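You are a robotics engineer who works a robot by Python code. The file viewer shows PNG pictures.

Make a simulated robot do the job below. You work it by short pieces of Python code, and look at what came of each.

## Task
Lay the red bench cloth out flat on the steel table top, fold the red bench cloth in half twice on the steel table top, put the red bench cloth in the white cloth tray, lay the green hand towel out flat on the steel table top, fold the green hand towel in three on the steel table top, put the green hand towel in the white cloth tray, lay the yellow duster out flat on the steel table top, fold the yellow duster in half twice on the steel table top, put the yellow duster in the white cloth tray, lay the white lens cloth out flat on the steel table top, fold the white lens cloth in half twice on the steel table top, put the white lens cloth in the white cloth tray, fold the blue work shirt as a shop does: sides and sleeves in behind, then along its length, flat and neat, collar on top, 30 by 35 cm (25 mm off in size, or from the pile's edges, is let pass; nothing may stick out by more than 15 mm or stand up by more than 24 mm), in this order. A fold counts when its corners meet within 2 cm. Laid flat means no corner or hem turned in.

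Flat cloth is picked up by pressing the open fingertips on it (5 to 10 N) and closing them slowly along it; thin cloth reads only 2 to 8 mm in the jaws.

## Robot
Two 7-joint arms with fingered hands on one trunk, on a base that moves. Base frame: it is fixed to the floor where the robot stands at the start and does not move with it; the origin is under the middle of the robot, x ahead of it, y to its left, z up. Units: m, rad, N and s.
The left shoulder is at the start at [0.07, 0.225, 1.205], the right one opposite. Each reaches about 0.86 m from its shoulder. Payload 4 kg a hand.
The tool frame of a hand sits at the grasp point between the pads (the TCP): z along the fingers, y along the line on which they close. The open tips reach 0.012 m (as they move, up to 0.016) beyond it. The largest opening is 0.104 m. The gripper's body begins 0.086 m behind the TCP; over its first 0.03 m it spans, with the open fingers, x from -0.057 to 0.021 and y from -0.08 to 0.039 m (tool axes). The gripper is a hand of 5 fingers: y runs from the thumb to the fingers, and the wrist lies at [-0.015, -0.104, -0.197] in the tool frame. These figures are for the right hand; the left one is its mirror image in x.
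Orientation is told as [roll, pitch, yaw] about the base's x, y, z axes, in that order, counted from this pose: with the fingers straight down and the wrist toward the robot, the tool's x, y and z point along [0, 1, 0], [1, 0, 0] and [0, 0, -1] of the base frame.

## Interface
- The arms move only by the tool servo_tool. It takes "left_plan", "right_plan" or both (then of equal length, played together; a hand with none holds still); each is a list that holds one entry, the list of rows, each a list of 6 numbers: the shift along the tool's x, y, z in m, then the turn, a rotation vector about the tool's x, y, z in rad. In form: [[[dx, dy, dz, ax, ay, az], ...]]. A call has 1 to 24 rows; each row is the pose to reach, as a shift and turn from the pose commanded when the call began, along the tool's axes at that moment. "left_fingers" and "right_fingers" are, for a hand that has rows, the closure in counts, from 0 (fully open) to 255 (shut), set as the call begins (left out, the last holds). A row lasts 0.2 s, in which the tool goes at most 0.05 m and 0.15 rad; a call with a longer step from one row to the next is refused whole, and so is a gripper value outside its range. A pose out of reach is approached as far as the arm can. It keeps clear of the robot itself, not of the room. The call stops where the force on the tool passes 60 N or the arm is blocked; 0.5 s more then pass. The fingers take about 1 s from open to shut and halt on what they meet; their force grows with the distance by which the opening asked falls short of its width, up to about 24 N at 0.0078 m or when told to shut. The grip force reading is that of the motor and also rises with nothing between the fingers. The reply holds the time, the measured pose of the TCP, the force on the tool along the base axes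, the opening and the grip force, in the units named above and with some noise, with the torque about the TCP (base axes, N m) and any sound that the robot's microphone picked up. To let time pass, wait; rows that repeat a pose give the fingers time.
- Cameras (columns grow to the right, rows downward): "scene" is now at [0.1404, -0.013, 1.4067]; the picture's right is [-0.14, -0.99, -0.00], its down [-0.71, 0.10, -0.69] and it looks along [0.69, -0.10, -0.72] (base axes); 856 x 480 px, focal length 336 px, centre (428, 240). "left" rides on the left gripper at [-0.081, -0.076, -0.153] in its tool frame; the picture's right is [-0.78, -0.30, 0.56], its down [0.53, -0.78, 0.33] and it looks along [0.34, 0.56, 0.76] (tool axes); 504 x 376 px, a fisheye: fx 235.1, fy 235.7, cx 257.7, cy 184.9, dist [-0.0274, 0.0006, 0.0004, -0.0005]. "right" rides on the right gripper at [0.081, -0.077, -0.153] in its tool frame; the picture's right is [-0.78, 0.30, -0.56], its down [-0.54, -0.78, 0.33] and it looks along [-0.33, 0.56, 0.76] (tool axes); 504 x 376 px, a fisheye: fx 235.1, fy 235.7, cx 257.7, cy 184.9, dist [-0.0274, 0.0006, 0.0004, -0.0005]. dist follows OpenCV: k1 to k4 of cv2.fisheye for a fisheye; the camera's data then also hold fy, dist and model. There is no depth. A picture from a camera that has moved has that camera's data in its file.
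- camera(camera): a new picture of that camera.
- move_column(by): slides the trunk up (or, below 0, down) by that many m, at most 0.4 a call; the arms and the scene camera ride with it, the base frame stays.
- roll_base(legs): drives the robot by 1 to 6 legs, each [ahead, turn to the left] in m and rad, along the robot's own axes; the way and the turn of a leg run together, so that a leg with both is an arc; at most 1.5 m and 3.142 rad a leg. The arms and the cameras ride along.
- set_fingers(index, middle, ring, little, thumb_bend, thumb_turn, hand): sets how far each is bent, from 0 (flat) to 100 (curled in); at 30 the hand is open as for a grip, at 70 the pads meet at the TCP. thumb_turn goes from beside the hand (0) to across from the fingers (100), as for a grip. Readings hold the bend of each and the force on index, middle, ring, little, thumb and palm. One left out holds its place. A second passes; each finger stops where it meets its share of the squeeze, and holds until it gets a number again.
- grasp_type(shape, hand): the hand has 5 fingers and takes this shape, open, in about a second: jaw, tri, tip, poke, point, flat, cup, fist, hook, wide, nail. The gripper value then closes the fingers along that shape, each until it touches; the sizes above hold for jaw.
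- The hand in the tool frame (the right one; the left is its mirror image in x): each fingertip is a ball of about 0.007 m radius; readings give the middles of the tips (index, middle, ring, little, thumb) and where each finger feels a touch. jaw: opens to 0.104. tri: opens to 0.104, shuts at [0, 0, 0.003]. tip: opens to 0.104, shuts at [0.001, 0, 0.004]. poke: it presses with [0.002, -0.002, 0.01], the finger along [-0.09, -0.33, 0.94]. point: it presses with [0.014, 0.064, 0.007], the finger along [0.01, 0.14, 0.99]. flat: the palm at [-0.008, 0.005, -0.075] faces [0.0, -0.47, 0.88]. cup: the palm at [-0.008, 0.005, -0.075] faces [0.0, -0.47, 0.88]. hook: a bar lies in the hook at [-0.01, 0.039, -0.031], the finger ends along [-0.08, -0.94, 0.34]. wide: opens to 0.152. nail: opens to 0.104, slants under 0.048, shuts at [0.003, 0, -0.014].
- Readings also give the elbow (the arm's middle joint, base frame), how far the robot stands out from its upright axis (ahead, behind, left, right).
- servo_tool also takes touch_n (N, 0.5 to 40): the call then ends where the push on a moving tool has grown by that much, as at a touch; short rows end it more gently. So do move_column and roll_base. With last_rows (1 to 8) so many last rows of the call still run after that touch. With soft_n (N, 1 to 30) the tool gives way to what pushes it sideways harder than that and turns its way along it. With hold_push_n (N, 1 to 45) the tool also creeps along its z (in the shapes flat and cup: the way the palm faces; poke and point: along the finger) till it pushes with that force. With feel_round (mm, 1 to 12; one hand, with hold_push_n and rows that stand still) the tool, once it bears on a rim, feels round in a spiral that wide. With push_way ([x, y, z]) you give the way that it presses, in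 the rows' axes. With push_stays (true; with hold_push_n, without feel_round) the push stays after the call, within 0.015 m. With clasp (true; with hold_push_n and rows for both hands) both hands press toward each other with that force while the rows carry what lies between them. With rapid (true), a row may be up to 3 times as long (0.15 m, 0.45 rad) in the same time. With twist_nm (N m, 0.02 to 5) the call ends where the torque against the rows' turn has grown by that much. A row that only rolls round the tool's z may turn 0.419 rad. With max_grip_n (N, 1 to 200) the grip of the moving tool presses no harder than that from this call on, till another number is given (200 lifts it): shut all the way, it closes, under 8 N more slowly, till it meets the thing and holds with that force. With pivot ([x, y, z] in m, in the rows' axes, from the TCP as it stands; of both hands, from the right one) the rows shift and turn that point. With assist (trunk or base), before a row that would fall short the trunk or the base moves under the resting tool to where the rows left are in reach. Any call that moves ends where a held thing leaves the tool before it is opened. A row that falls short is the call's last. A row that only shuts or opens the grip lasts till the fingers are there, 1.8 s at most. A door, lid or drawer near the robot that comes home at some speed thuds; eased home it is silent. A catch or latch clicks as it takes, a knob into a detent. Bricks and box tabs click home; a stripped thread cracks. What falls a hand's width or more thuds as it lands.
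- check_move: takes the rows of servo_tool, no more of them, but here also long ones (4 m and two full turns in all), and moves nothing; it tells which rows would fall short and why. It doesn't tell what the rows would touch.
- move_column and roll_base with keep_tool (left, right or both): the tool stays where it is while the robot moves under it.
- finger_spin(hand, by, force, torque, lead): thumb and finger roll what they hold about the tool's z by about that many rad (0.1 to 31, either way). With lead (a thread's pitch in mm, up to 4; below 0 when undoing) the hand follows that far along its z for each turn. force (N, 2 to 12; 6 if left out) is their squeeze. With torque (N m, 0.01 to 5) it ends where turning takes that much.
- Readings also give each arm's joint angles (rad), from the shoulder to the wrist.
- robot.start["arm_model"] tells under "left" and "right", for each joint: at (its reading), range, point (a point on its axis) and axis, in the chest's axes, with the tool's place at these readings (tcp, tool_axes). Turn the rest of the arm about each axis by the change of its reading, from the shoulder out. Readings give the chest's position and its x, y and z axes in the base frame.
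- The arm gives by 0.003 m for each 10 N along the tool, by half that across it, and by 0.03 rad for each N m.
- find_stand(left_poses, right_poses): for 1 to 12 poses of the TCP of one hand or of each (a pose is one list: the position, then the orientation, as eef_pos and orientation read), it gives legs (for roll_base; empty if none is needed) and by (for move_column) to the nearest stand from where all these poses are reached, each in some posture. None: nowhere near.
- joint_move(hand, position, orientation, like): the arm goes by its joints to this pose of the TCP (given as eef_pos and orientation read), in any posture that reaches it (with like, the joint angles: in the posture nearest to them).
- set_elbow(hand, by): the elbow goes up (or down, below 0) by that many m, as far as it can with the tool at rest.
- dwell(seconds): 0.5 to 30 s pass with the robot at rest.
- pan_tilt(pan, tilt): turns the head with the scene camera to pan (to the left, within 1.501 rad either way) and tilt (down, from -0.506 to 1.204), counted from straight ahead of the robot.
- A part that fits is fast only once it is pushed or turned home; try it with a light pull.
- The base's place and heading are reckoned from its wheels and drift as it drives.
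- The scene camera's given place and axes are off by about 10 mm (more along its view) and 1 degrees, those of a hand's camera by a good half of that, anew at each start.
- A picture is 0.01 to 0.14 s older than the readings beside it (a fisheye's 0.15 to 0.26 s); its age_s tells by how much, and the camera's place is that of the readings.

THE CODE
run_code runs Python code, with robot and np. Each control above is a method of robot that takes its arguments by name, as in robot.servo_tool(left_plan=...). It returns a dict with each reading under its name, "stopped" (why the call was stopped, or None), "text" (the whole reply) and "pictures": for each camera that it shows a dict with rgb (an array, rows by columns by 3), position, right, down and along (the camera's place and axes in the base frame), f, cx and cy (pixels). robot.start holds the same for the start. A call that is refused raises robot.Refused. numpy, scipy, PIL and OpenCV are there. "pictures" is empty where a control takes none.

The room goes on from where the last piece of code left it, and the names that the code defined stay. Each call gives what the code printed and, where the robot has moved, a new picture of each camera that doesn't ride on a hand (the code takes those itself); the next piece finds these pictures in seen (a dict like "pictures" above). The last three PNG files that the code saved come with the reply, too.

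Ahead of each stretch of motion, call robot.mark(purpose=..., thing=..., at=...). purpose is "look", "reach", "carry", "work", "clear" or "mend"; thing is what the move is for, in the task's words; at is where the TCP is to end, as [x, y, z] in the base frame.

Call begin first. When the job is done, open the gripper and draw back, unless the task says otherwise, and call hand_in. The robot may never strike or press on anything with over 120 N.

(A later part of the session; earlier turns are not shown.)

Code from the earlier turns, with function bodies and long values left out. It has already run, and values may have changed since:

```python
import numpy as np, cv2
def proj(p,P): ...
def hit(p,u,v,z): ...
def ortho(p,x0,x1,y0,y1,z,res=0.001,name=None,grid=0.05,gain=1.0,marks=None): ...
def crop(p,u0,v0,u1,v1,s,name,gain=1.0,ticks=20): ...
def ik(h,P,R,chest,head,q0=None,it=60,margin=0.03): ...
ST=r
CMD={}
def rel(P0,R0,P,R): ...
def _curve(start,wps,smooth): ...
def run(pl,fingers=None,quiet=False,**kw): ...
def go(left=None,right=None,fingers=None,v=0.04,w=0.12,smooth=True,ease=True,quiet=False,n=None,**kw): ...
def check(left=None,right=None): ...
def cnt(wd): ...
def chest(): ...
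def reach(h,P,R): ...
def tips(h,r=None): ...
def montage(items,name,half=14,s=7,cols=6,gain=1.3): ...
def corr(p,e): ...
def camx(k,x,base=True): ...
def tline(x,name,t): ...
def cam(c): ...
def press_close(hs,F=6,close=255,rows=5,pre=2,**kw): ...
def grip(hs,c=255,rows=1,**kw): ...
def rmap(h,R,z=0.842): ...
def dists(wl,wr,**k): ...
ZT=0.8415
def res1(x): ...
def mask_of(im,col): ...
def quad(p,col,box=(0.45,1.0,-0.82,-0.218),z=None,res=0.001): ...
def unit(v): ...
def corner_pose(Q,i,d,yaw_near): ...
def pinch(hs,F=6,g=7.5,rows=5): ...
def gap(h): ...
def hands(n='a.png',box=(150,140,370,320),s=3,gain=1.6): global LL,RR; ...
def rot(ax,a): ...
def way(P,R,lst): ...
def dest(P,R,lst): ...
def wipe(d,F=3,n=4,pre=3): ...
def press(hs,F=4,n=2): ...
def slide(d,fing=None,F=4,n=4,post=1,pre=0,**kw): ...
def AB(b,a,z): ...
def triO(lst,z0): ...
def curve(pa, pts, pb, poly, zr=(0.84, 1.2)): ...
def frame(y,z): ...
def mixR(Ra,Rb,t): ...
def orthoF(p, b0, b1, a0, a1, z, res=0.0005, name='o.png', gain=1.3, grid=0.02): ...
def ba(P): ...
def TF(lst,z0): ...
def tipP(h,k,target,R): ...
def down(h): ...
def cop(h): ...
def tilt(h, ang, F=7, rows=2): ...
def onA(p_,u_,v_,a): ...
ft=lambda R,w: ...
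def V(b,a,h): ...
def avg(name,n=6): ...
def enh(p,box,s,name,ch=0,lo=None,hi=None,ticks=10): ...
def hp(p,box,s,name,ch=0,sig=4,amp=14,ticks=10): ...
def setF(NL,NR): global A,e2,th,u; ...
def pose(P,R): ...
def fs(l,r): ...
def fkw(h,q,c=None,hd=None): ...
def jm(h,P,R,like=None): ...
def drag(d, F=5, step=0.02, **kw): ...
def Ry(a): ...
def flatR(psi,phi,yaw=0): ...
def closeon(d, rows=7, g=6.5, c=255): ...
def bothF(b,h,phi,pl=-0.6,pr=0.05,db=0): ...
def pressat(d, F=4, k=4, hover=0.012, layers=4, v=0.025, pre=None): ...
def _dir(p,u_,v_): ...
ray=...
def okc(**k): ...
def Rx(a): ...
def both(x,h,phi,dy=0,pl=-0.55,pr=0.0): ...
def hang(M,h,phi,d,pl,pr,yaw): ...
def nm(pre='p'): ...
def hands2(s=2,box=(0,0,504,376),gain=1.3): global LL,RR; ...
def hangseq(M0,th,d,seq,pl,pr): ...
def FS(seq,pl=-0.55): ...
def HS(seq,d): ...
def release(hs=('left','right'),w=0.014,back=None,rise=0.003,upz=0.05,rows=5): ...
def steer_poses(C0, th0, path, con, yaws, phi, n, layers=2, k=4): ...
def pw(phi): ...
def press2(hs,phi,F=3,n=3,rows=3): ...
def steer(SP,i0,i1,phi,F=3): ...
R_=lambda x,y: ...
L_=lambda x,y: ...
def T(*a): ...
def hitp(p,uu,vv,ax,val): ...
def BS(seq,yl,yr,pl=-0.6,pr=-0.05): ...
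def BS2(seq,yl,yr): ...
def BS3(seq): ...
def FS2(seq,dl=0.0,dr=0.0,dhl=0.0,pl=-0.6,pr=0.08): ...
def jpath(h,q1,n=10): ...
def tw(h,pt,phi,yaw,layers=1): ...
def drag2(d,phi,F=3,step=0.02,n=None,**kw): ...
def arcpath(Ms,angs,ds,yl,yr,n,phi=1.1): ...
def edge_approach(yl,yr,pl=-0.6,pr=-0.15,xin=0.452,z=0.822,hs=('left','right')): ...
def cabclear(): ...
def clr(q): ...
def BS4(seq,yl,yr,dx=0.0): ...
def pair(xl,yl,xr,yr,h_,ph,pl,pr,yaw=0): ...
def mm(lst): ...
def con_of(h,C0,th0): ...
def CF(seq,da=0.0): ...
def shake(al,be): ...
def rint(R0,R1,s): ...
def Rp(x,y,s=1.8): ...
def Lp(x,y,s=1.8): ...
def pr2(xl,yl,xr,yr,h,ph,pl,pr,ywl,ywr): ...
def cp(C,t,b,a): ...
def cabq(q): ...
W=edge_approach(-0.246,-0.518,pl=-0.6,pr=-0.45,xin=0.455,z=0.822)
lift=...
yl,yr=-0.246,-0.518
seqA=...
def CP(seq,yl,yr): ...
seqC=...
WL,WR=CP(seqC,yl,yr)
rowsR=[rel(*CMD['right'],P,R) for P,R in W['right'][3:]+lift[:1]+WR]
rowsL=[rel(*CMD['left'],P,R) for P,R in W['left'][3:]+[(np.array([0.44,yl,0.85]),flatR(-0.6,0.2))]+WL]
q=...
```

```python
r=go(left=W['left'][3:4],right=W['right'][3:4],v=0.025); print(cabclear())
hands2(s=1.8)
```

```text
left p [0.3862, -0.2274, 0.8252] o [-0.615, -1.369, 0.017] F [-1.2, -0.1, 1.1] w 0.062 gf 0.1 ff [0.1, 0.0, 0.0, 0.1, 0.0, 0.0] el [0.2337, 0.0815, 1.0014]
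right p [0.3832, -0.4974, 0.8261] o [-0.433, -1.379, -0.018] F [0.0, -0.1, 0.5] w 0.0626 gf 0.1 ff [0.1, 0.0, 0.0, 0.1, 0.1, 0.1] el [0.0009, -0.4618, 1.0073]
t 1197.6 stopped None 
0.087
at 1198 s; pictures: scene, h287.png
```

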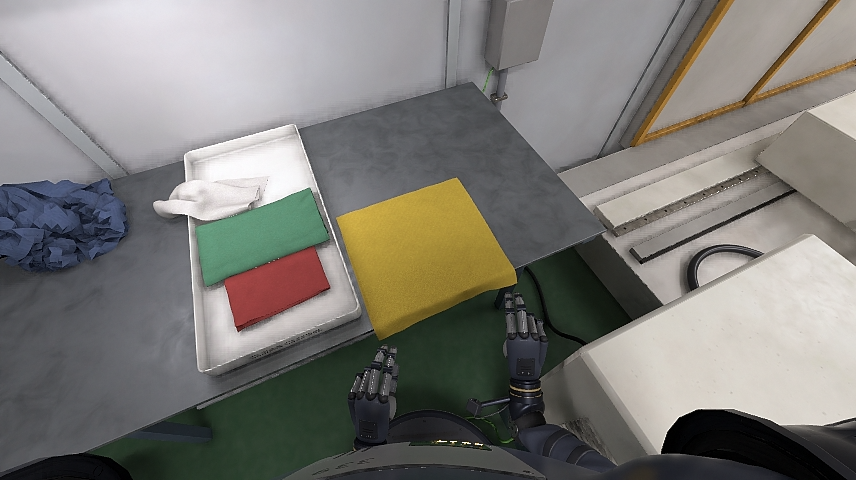

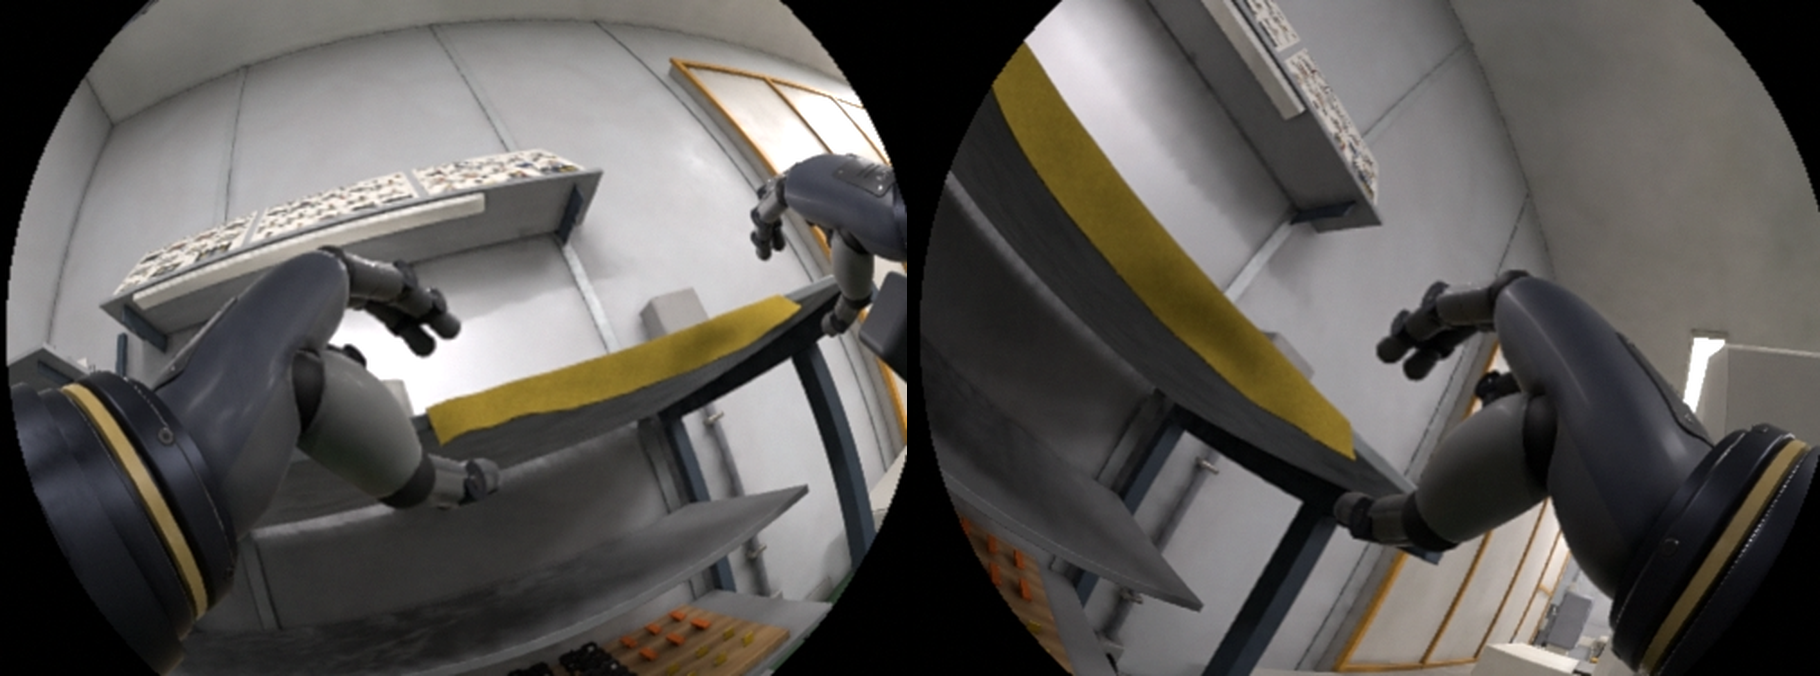

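```python
S=avg('scene',3); crop(S,350,240,540,360,6,nm('c'))
T((S,380,339),Lp(441,444)); T((S,517,283),Rp(1355,459)); T(Lp(802,308),Rp(1355,459))
print(tips('left')[[0,1,4]],tips('right')[[0,1,4]])
```

```text
[ 0.4384 -0.2209  0.8123] [0.0008, 0.0008]
[ 0.4284 -0.5455  0.8178] [0.0009, 0.0009]
[ 0.4136 -0.5259  0.8116] [0.0026, 0.0026]
[[ 0.3926 -0.2368  0.8638]
 [ 0.4017 -0.2227  0.8627]
 [ 0.3805 -0.2288  0.7856]] [[ 0.3971 -0.4915  0.8632]
 [ 0.3905 -0.5078  0.8641]
 [ 0.3778 -0.4985  0.7863]]
at 1198 s; pictures: c288.png
```

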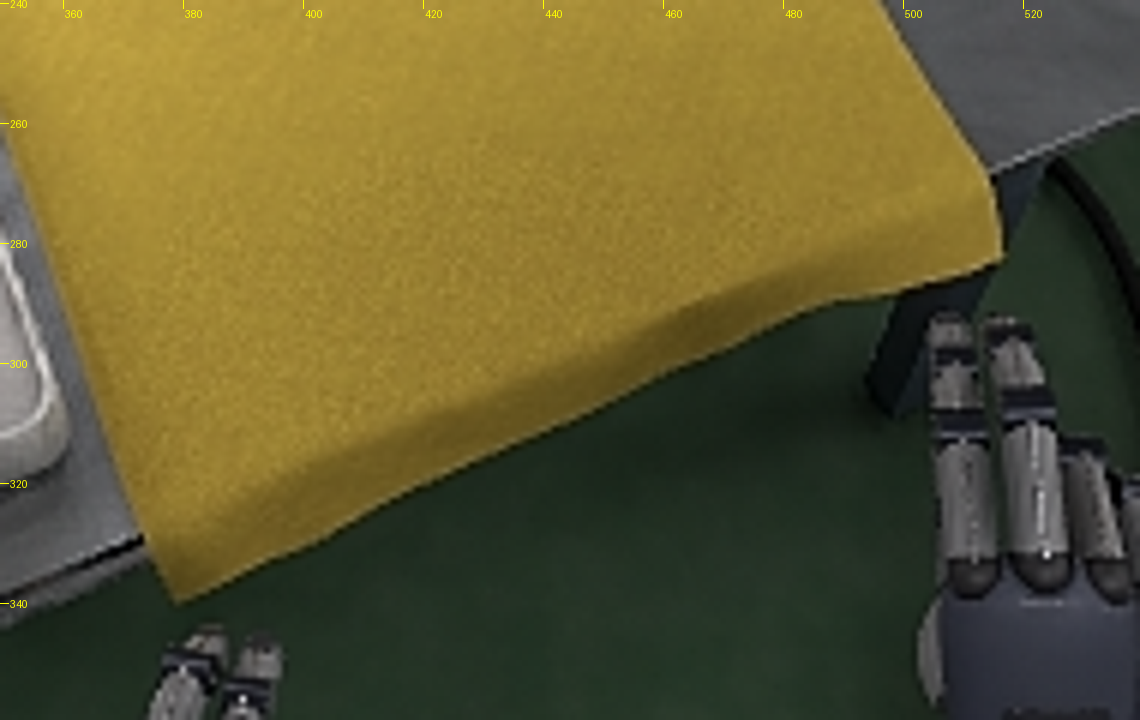

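```python
yl,yr=-0.246,-0.519
Rl=flatR(-0.6,0.2); Rr=flatR(-0.45,0.2)
r=go(left=[(np.array([0.456,yl,0.822]),Rl)],right=[(np.array([0.455,yr,0.822]),Rr)],v=0.025); print(cabclear())
r=go(left=[(np.array([0.448,yl,0.831]),Rl),(np.array([0.439,yl,0.842]),Rl)],right=[(np.array([0.447,yr,0.831]),Rr),(np.array([0.438,yr,0.842]),Rr)],fingers={'left':cnt(0.026),'right':cnt(0.026)},n=4); print(cabclear())
hands2(s=1.8)
```

```text
left p [0.4532, -0.2441, 0.8226] o [-0.621, -1.371, 0.021] F [0.1, 0.1, -0.6] w 0.062 gf 0.0 ff [0.0, 0.0, 0.0, 0.0, 0.0, 0.1] el [0.2668, 0.0689, 1.0]
right p [0.4538, -0.5173, 0.8228] o [-0.427, -1.377, -0.026] F [-0.5, 0.0, 0.5] w 0.0626 gf 0.0 ff [0.0, 0.0, 0.0, 0.0, 0.0, 0.1] el [0.062, -0.4673, 0.998]
t 1199.0 stopped None 
0.073
left p [0.4378, -0.2445, 0.8417] o [-0.614, -1.368, 0.014] F [0.3, -0.1, -0.5] w 0.0282 gf 1.1 ff [0.1, 0.0, 0.0, 0.0, 0.0, 0.1] el [0.2621, 0.0866, 1.0025]
right p [0.4393, -0.5184, 0.8406] o [-0.433, -1.375, -0.023] F [-0.5, 0.1, 0.5] w 0.0287 gf 1.3 ff [0.0, 0.0, 0.1, 0.0, 0.0, 0.1] el [0.0318, -0.4794, 1.006]
t 1200.2 stopped None 
0.068
at 1201 s; pictures: scene, h289.png
```

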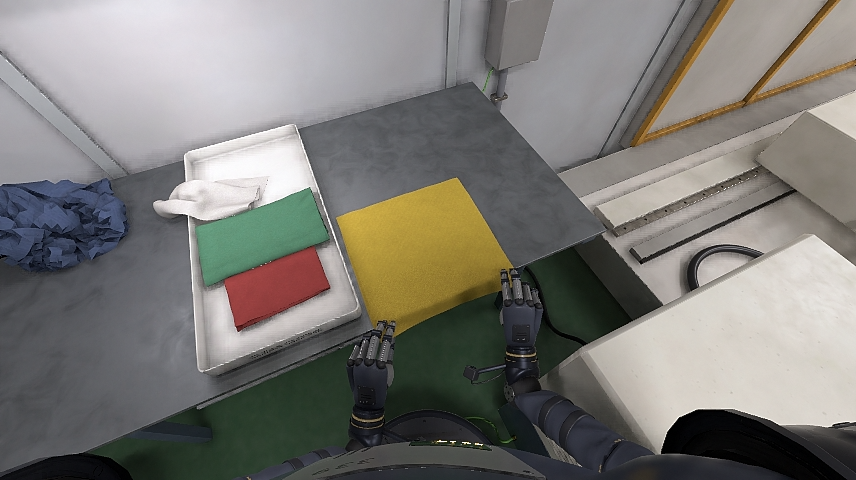

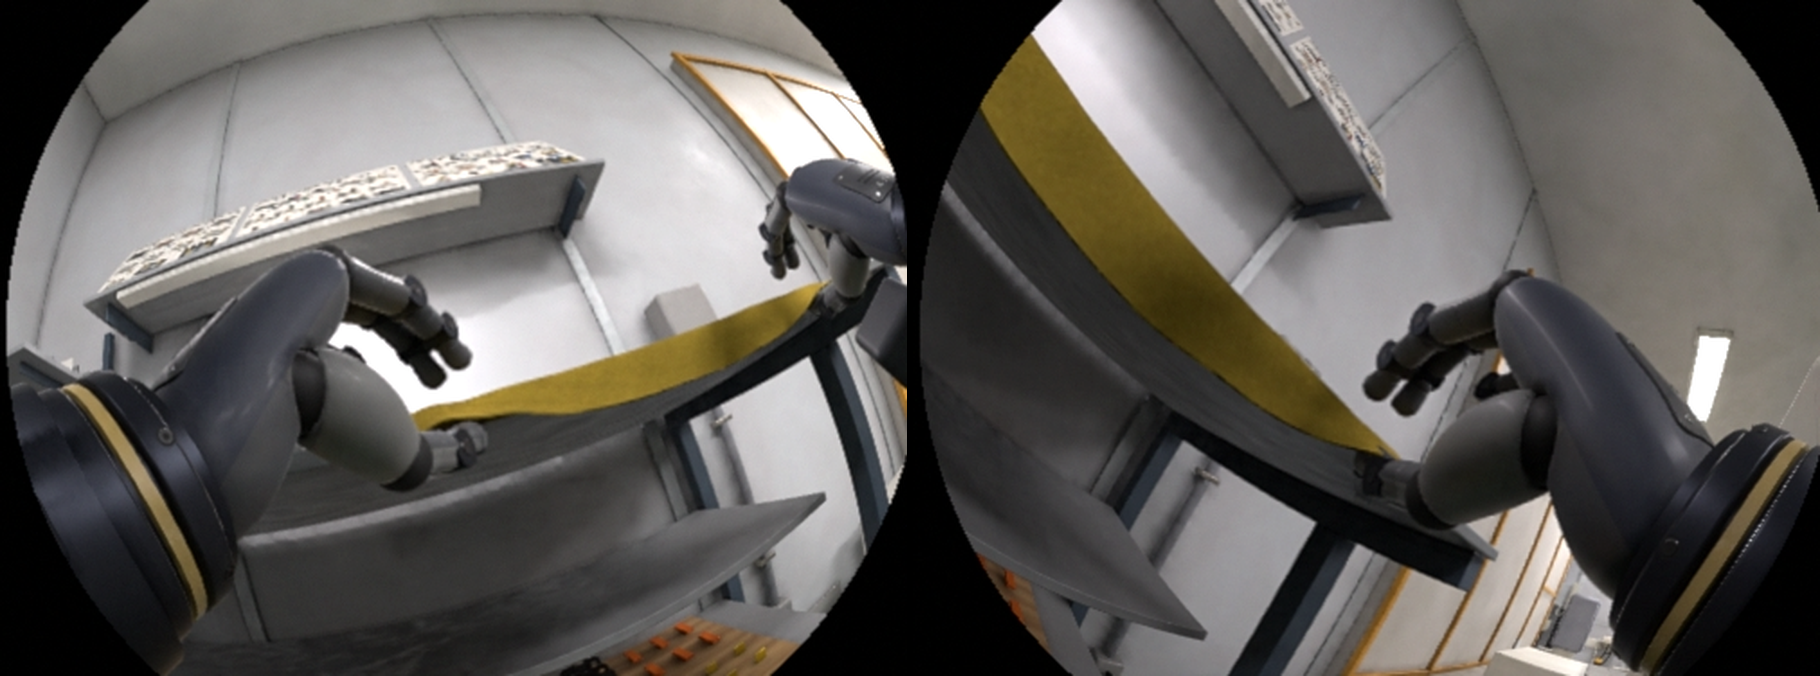

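```python
r=closeon({'left':[[0.437,yl,0.849]],'right':[[0.436,yr,0.849]]},rows=8,g=6.0); print(cabclear())
robot.mark(purpose='work',thing='yellow duster',at=[0.712,-0.382,0.872])
seqC=[(0.455,0.06,0.4,-0.5,-0.45),(0.50,0.112,0.75,-0.35,-0.25),(0.575,0.135,1.1,-0.2,0.0),(0.65,0.105,1.45,-0.15,0.1),(0.688,0.055,1.65,-0.15,0.12),(0.705,0.03,1.7,-0.15,0.12)]
WL,WR=CP(seqC,yl,yr)
if min(max(gap('left')),max(gap('right')))>0.0125:
    r=go(left=WL[:1],right=WR[:1],v=0.02); print(cabclear())
hands2(s=1.8)
```

```text
left p [0.4346, -0.2438, 0.8467] o [-0.616, -1.371, 0.018] F [1.3, 0.3, -0.1] w 0.0001 gf 6.2 ff [0.0, 0.0, 0.0, 0.0, 0.1, 0.0] el [0.2627, 0.0898, 1.002]
right p [0.4357, -0.5192, 0.8493] o [-0.432, -1.378, -0.023] F [0.9, 0.2, 1.6] w 0.0002 gf 5.6 ff [0.0, 0.0, 0.0, 0.0, 0.0, 0.0] el [0.0233, -0.4829, 1.0073]
t 1202.8 stopped None 
left gap [0.0149, 0.0153]
right gap [0.0166, 0.0172]
0.068
left p [0.4528, -0.2452, 0.9032] o [-0.49, -1.176, -0.012] F [0.5, -0.9, -0.2] w 0.0001 gf 6.2 ff [0.0, 0.1, 0.1, 0.0, 0.0, 0.1] el [0.251, 0.1368, 1.0151]
right p [0.4551, -0.518, 0.9006] o [-0.445, -1.171, -0.003] F [0.4, 0.1, 0.0] w 0.0002 gf 5.5 ff [0.2, 0.0, 0.0, 0.0, 0.0, 0.0] el [-0.0227, -0.5001, 1.0241]
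t 1204.4 stopped None 
0.079
at 1205 s; pictures: scene, h290.png
```

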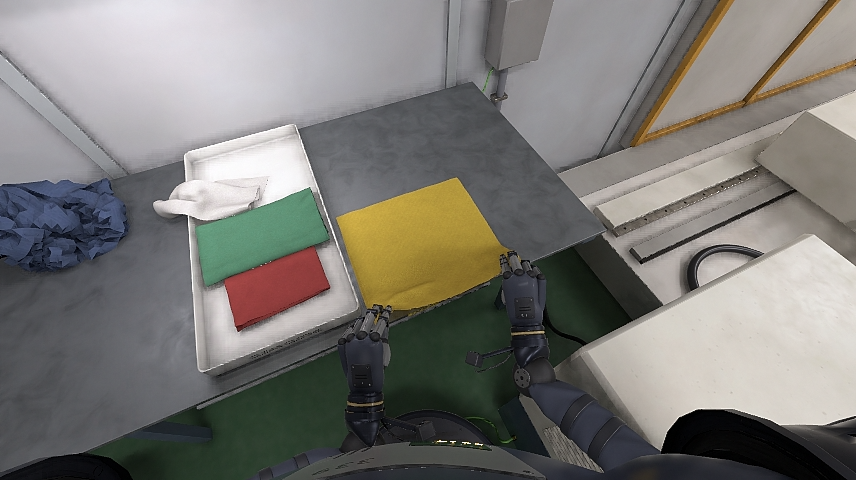

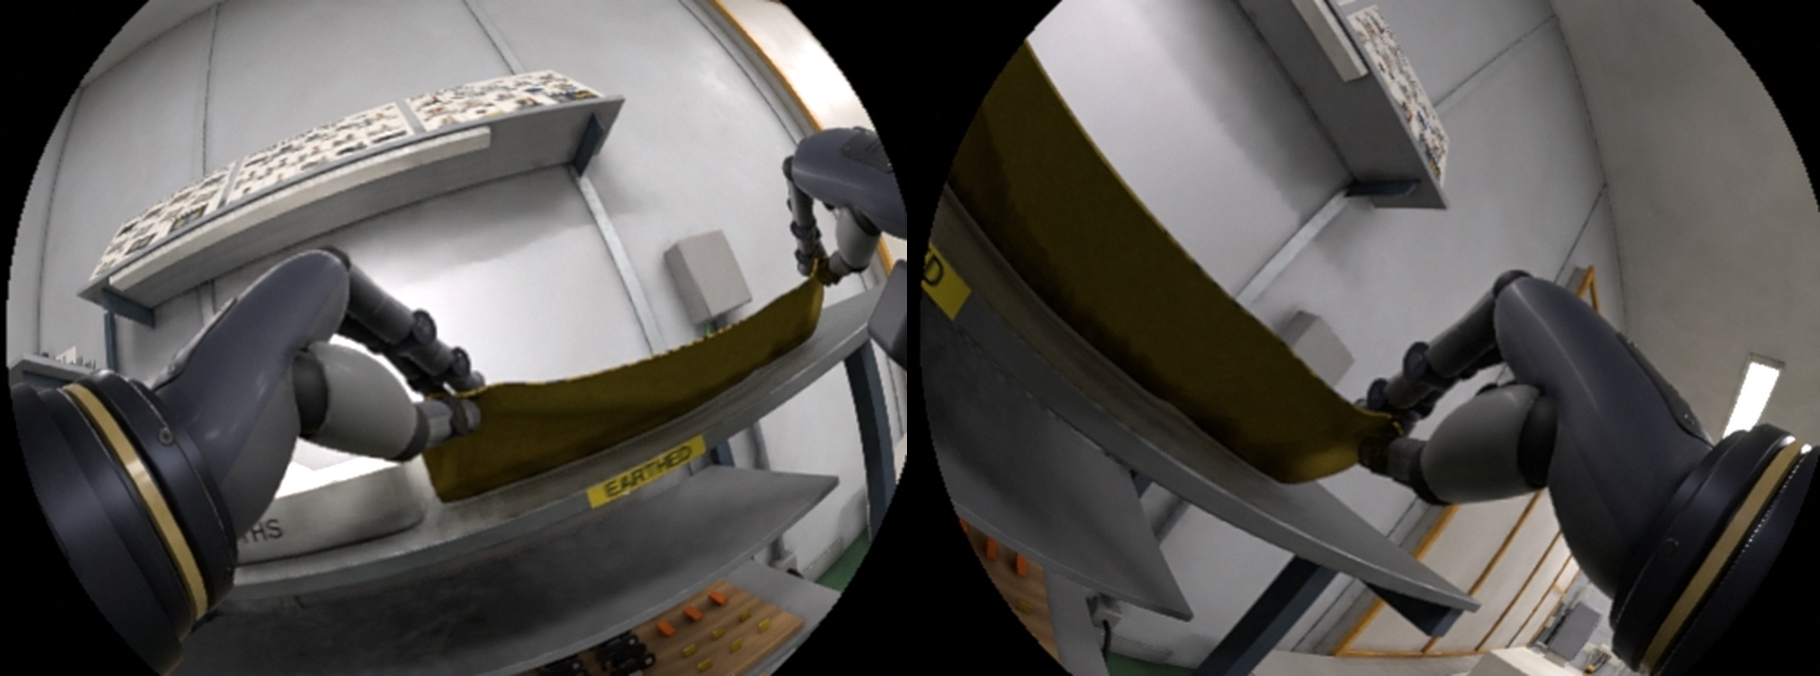

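```python
WL,WR=CP(seqC,yl-0.007,yr-0.006)
r=go(left=WL[1:5],right=WR[1:5],v=0.03); print(cabclear(),ST['right_joint angles'])
S=avg('scene',3); ortho(S,0.45,0.85,-0.65,-0.15,ZT+0.002,res=0.0005,name=nm('o')); hands2(s=1.8)
```

```text
left p [0.6873, -0.2529, 0.8971] o [-0.15, 0.077, -0.001] F [0.1, 0.0, 0.3] w 0.0001 gf 6.2 ff [0.0, 0.0, 0.0, 0.0, 0.0, 0.1] el [0.3976, 0.0181, 1.0326]
right p [0.6866, -0.524, 0.8959] o [0.12, 0.082, 0.008] F [0.2, 0.3, 0.8] w 0.0002 gf 5.9 ff [0.0, 0.0, 0.0, 0.0, 0.0, 0.0] el [0.297, -0.5983, 1.1581]
t 1208.7 stopped None 
0.282 [0.988, 0.368, -1.155, 0.974, 1.031, -0.836, 0.209]
at 1209 s; pictures: scene, o291.png, h292.png
```

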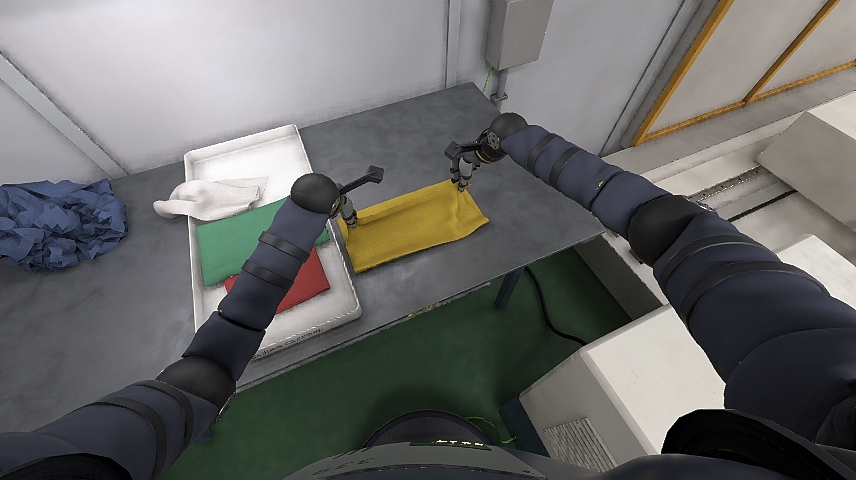

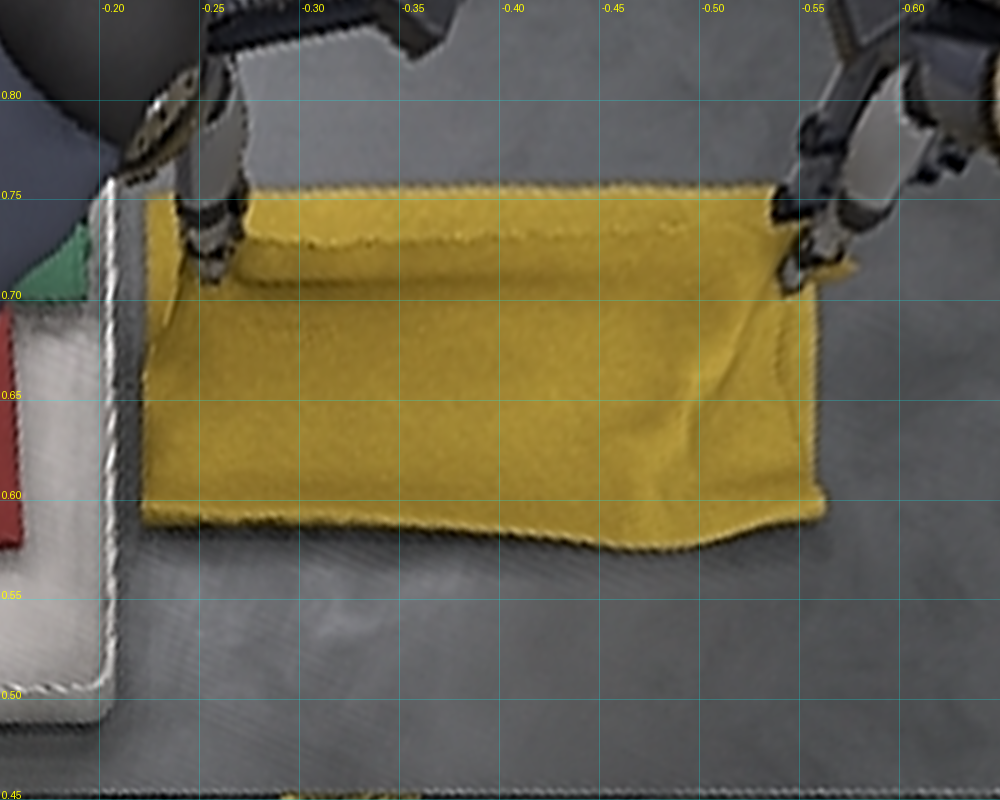

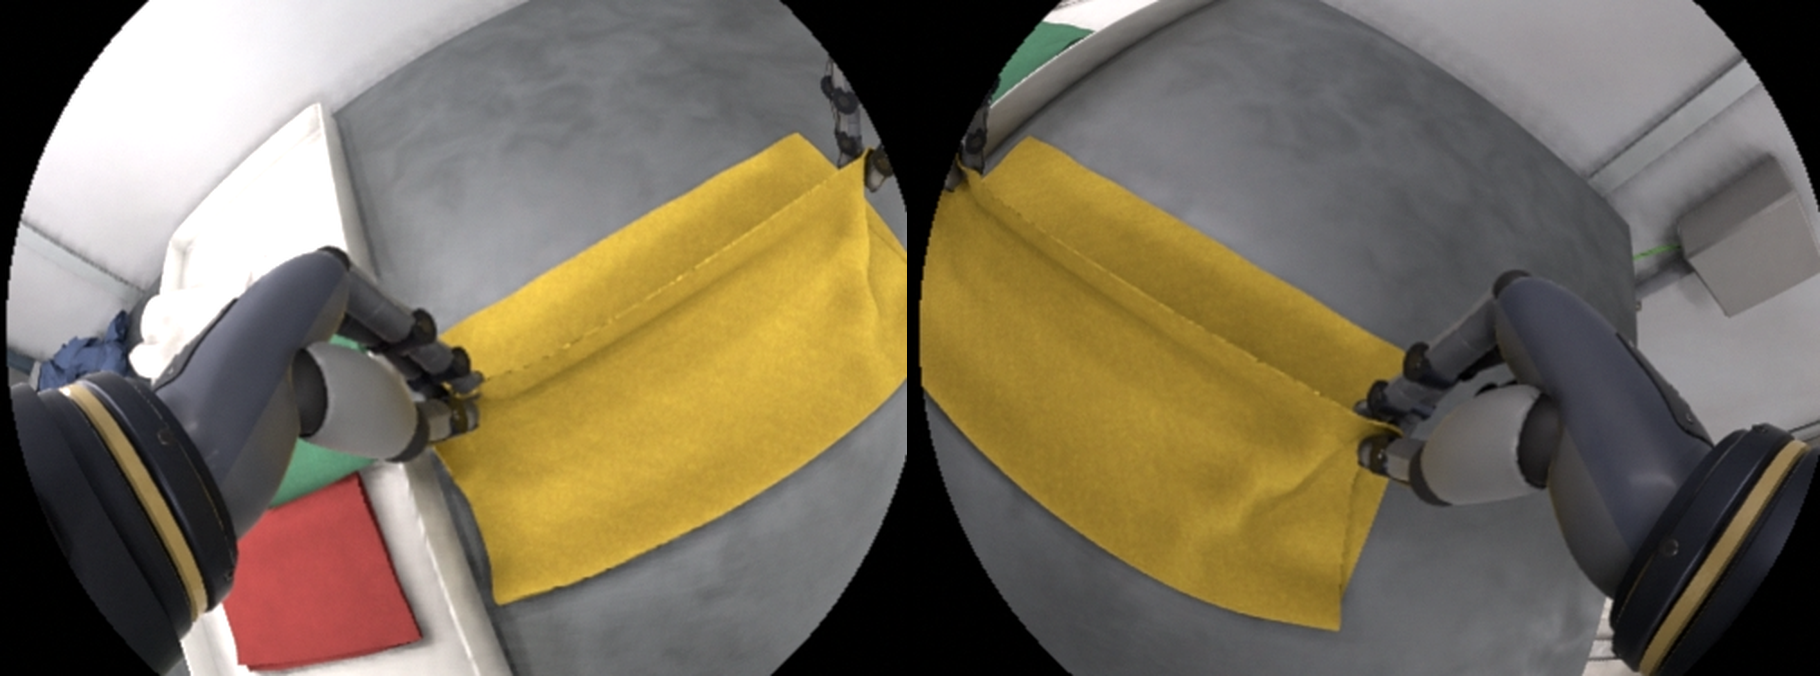

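```python
WL,WR=CP([(0.714,0.03,1.7,-0.35,-0.25)],yl-0.007,yr-0.007)
print(okc(left=WL,right=WR))
r=go(left=WL,right=WR,v=0.015)
S=avg('scene',3); ortho(S,0.45,0.85,-0.65,-0.15,ZT+0.004,res=0.0005,name=nm('o')); hands2(s=1.8)
```

```text
True
left p [0.7132, -0.2537, 0.8745] o [-0.348, 0.128, 0.0] F [-0.4, 0.1, 0.1] w 0.0001 gf 5.8 ff [0.1, 0.1, 0.0, 0.1, 0.0, 0.1] el [0.3972, 0.027, 1.0305]
right p [0.7149, -0.5237, 0.8711] o [-0.254, 0.133, -0.001] F [0.1, 0.1, -0.2] w 0.0002 gf 6.0 ff [0.1, 0.0, 0.0, 0.1, 0.1, 0.0] el [0.3428, -0.538, 1.1666]
t 1210.7 stopped None
at 1211 s; pictures: scene, o293.png, h294.png
```

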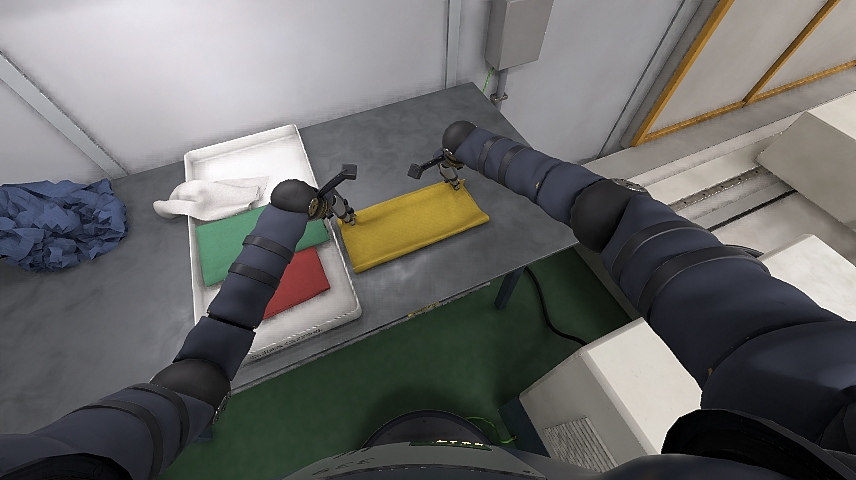

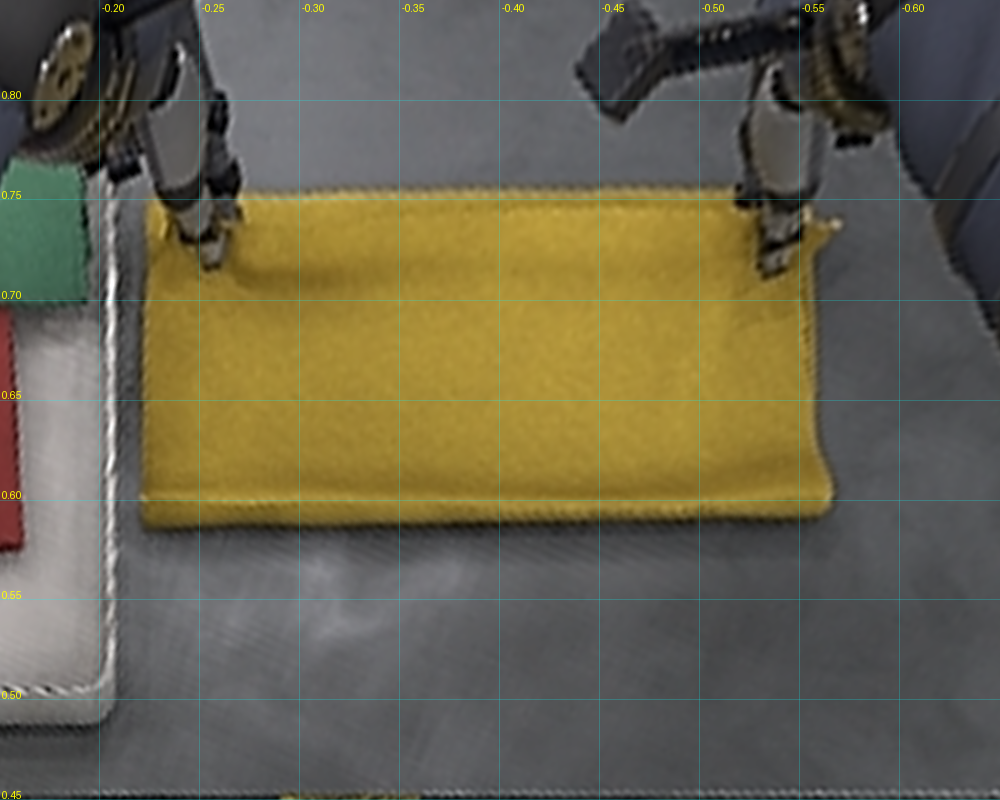

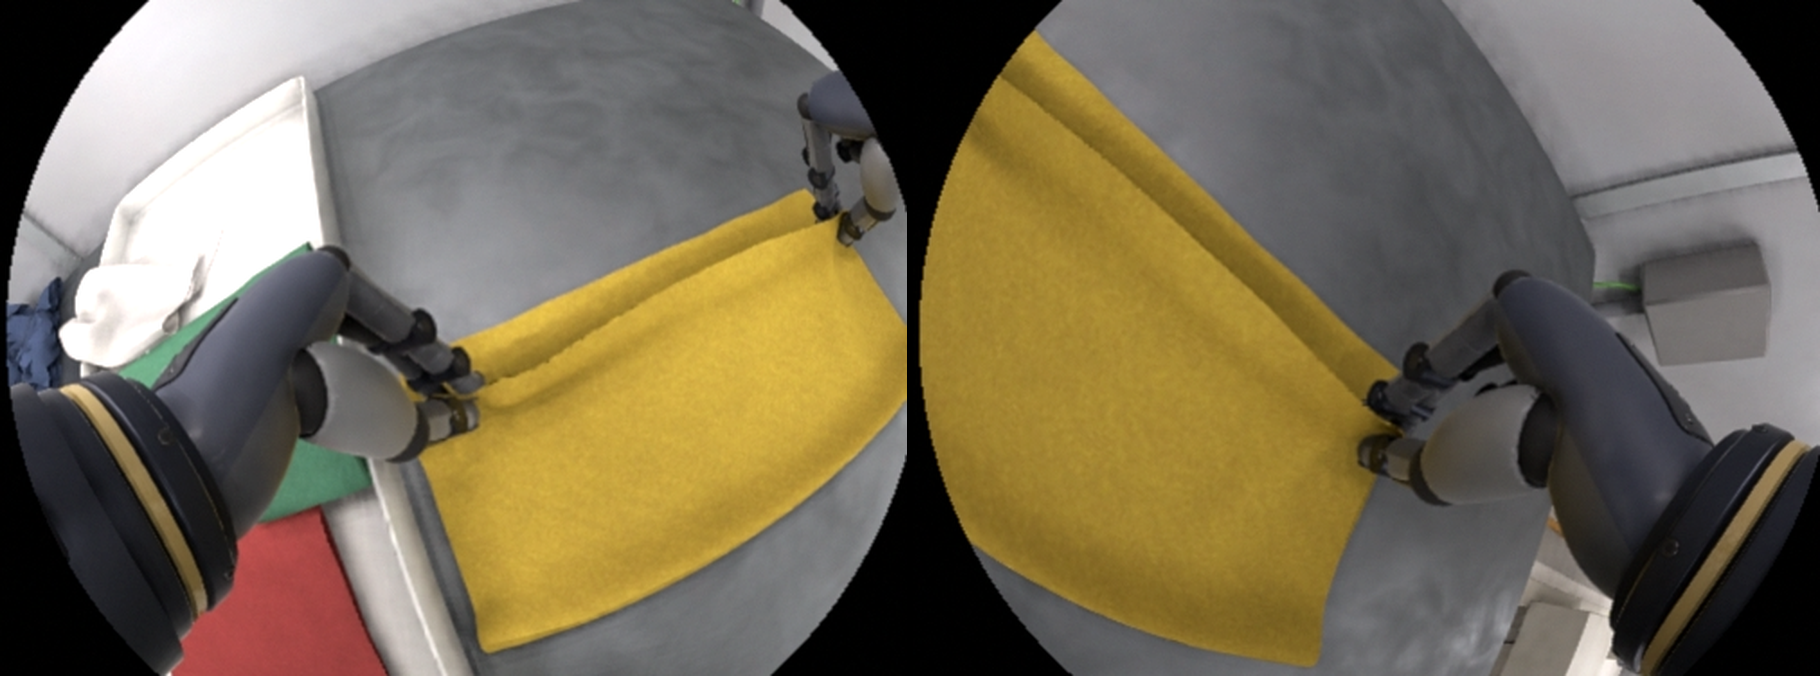

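```python
def xz(p1,p2):
    # two rays -> intersection in the x-z plane
    o1=np.array(p1[0]['position']); d1=ray(*p1); o2=np.array(p2[0]['position']); d2=ray(*p2)
    if isinstance(d1,tuple): d1=d1[-1]; d2=d2[-1]
    M=np.array([[d1[0],-d2[0]],[d1[2],-d2[2]]]); t=np.linalg.solve(M,(o2-o1)[[0,2]]); return (o1+t[0]*d1).round(4),(o2+t[1]*d2).round(4)
def sp(x,y,z=ZT+0.004): 
    q=proj(S,np.array([x,y,z])); q=np.ravel(q); return (S,q[0],q[1])
print(xz(Lp(650,298),sp(0.747,-0.42)), xz(Lp(540,365),sp(0.742,-0.30)), xz(Rp(1250,280),sp(0.747,-0.48)))
print('far hem',[hit(*q,ZT+0.002).round(4) for q in (Lp(520,318),Lp(650,257),Lp(805,190),Rp(1250,240),Rp(1350,328))])
print('lip',[hit(*q,ZT+0.008).round(4) for q in (Lp(487,652),Lp(650,590),Lp(800,495),Rp(1100,615),Rp(1315,666))])
T(Lp(843,213),sp(0.737,-0.571))
```

```text
(array([ 0.714 , -0.3564,  0.8856]), array([ 0.714 , -0.4085,  0.8856])) (array([ 0.7044, -0.2953,  0.8917]), array([ 0.7044, -0.2952,  0.8917])) (array([ 0.7238, -0.4374,  0.8737]), array([ 0.7238, -0.4694,  0.8737]))
far hem [array([ 0.751 , -0.3001,  0.8435]), array([ 0.7539, -0.3894,  0.8435]), array([ 0.7537, -0.5484,  0.8435]), array([ 0.7533, -0.4341,  0.8435]), array([ 0.7556, -0.5017,  0.8435])]
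lip [array([ 0.5856, -0.2202,  0.8495]), array([ 0.5869, -0.3059,  0.8495]), array([ 0.5881, -0.4013,  0.8495]), array([ 0.5831, -0.4556,  0.8495]), array([ 0.5875, -0.57  ,  0.8495])]
[ 0.7236 -0.5627  0.8545] [0.0052, 0.0052]
at 1211 s; pictures: none, as the robot has not moved
```

```python
WL=[(np.array([0.727,yl-0.008,ZT+0.025]),flatR(-0.35,1.72))]; WR=[(np.array([0.724,yr-0.007,ZT+0.025]),flatR(-0.25,1.72))]
print(okc(left=WL+[(WL[0][0]+np.array([0.04,0,0.012]),flatR(-0.35,1.55))],right=WR+[(WR[0][0]+np.array([0.04,0,0.012]),flatR(-0.25,1.5))]))
r=go(left=WL,right=WR,v=0.01)
robot.mark(purpose='clear',thing='yellow duster',at=[0.76,-0.39,0.91])
release(w=0.024,rise=0.002)
hands2(s=1.8)
```

```text
True
left p [0.7274, -0.2541, 0.8689] o [-0.353, 0.147, -0.001] F [-1.0, 0.2, -1.0] w 0.0001 gf 6.0 ff [0.1, 0.1, 0.0, 0.1, 0.0, 0.1] el [0.4069, 0.0212, 1.0405]
right p [0.7253, -0.5244, 0.865] o [-0.254, 0.15, -0.002] F [0.3, 0.2, 0.5] w 0.0002 gf 5.8 ff [0.0, 0.0, 0.0, 0.0, 0.0, 0.0] el [0.3555, -0.5143, 1.174]
t 1212.0 stopped None 
[[0.0393, 0.0396], [0.0411, 0.0411]]
at 1214 s; pictures: scene, h295.png
```

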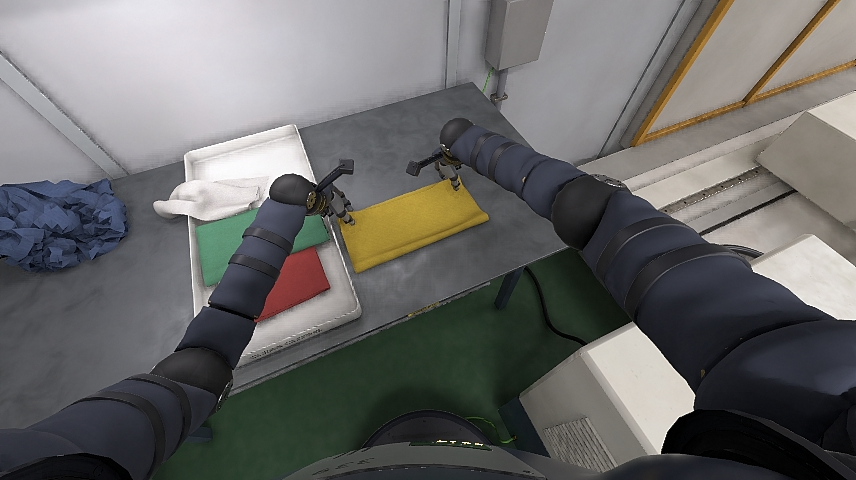

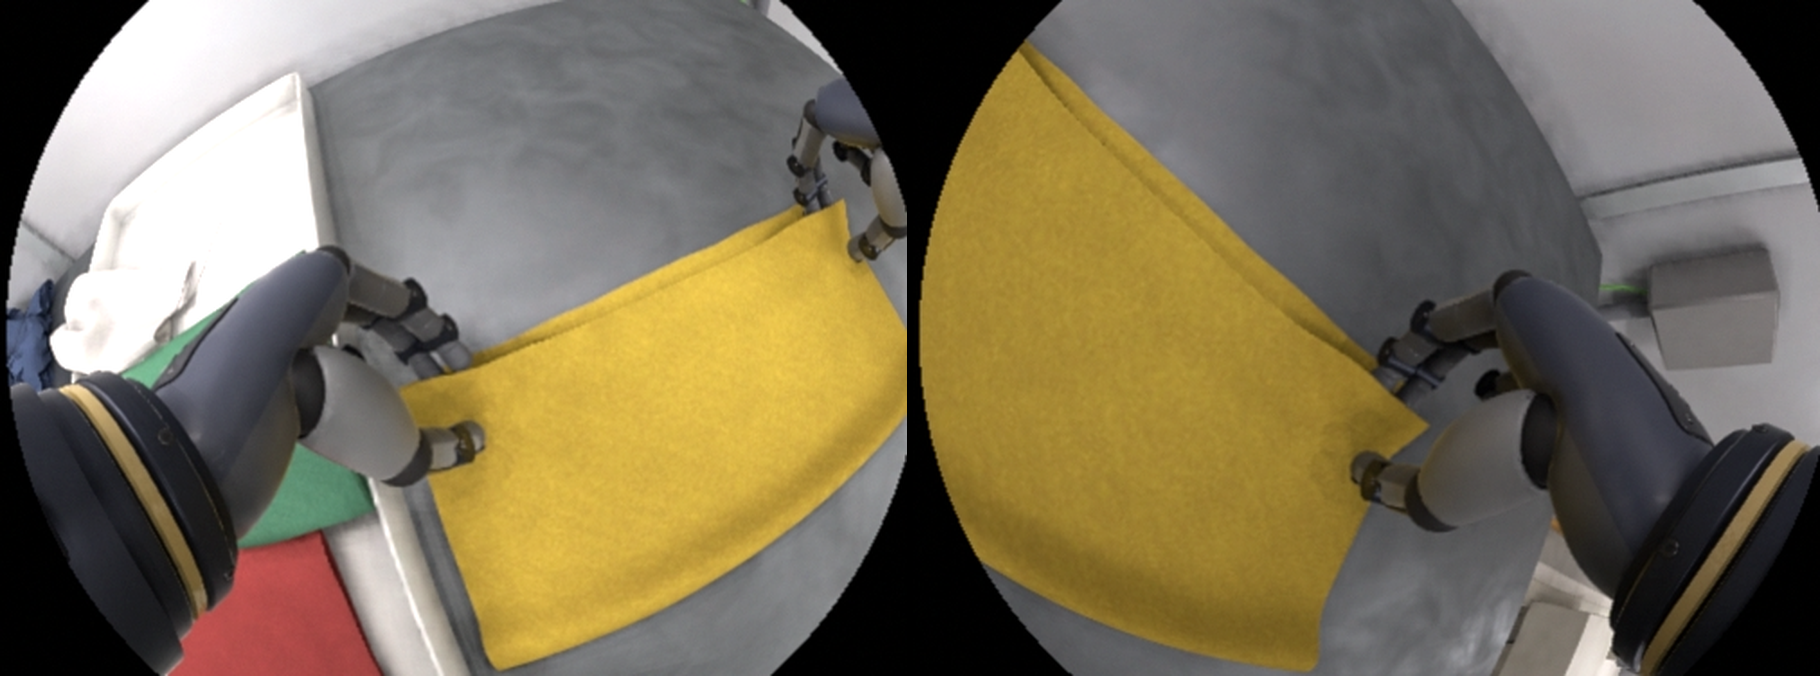

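```python
PL,RL=CMD['left']; PR,RR_=CMD['right']
r=go(left=[(PL+np.array([0.025,0,0.002]),flatR(-0.35,1.65)),(PL+np.array([0.042,0,0.02]),flatR(-0.3,1.52)),(PL+np.array([0.02,-0.01,0.06]),flatR(-0.2,1.35))],
     right=[(PR+np.array([0.025,0,0.002]),flatR(-0.25,1.62)),(PR+np.array([0.042,0,0.02]),flatR(-0.2,1.48)),(PR+np.array([0.02,0.01,0.06]),flatR(-0.1,1.35))],v=0.02)
S=avg('scene',3); ortho(S,0.5,0.85,-0.65,-0.15,ZT+0.004,res=0.0005,name=nm('o')); hands2(s=1.8)
```

```text
left p [0.7453, -0.2636, 0.9305] o [-0.2, -0.219, 0.001] F [0.3, -0.2, 0.1] w 0.0233 gf 0.1 ff [0.1, 0.2, 0.0, 0.0, 0.0, 0.1] el [0.3937, 0.0114, 1.0328]
right p [0.7436, -0.5148, 0.9273] o [-0.096, -0.219, 0.006] F [-0.1, 0.6, 0.1] w 0.0251 gf 0.0 ff [0.1, 0.0, 0.0, 0.0, 0.1, 0.0] el [0.3066, -0.5902, 1.1603]
t 1216.0 stopped None
at 1216 s; pictures: scene, o296.png, h297.png
```

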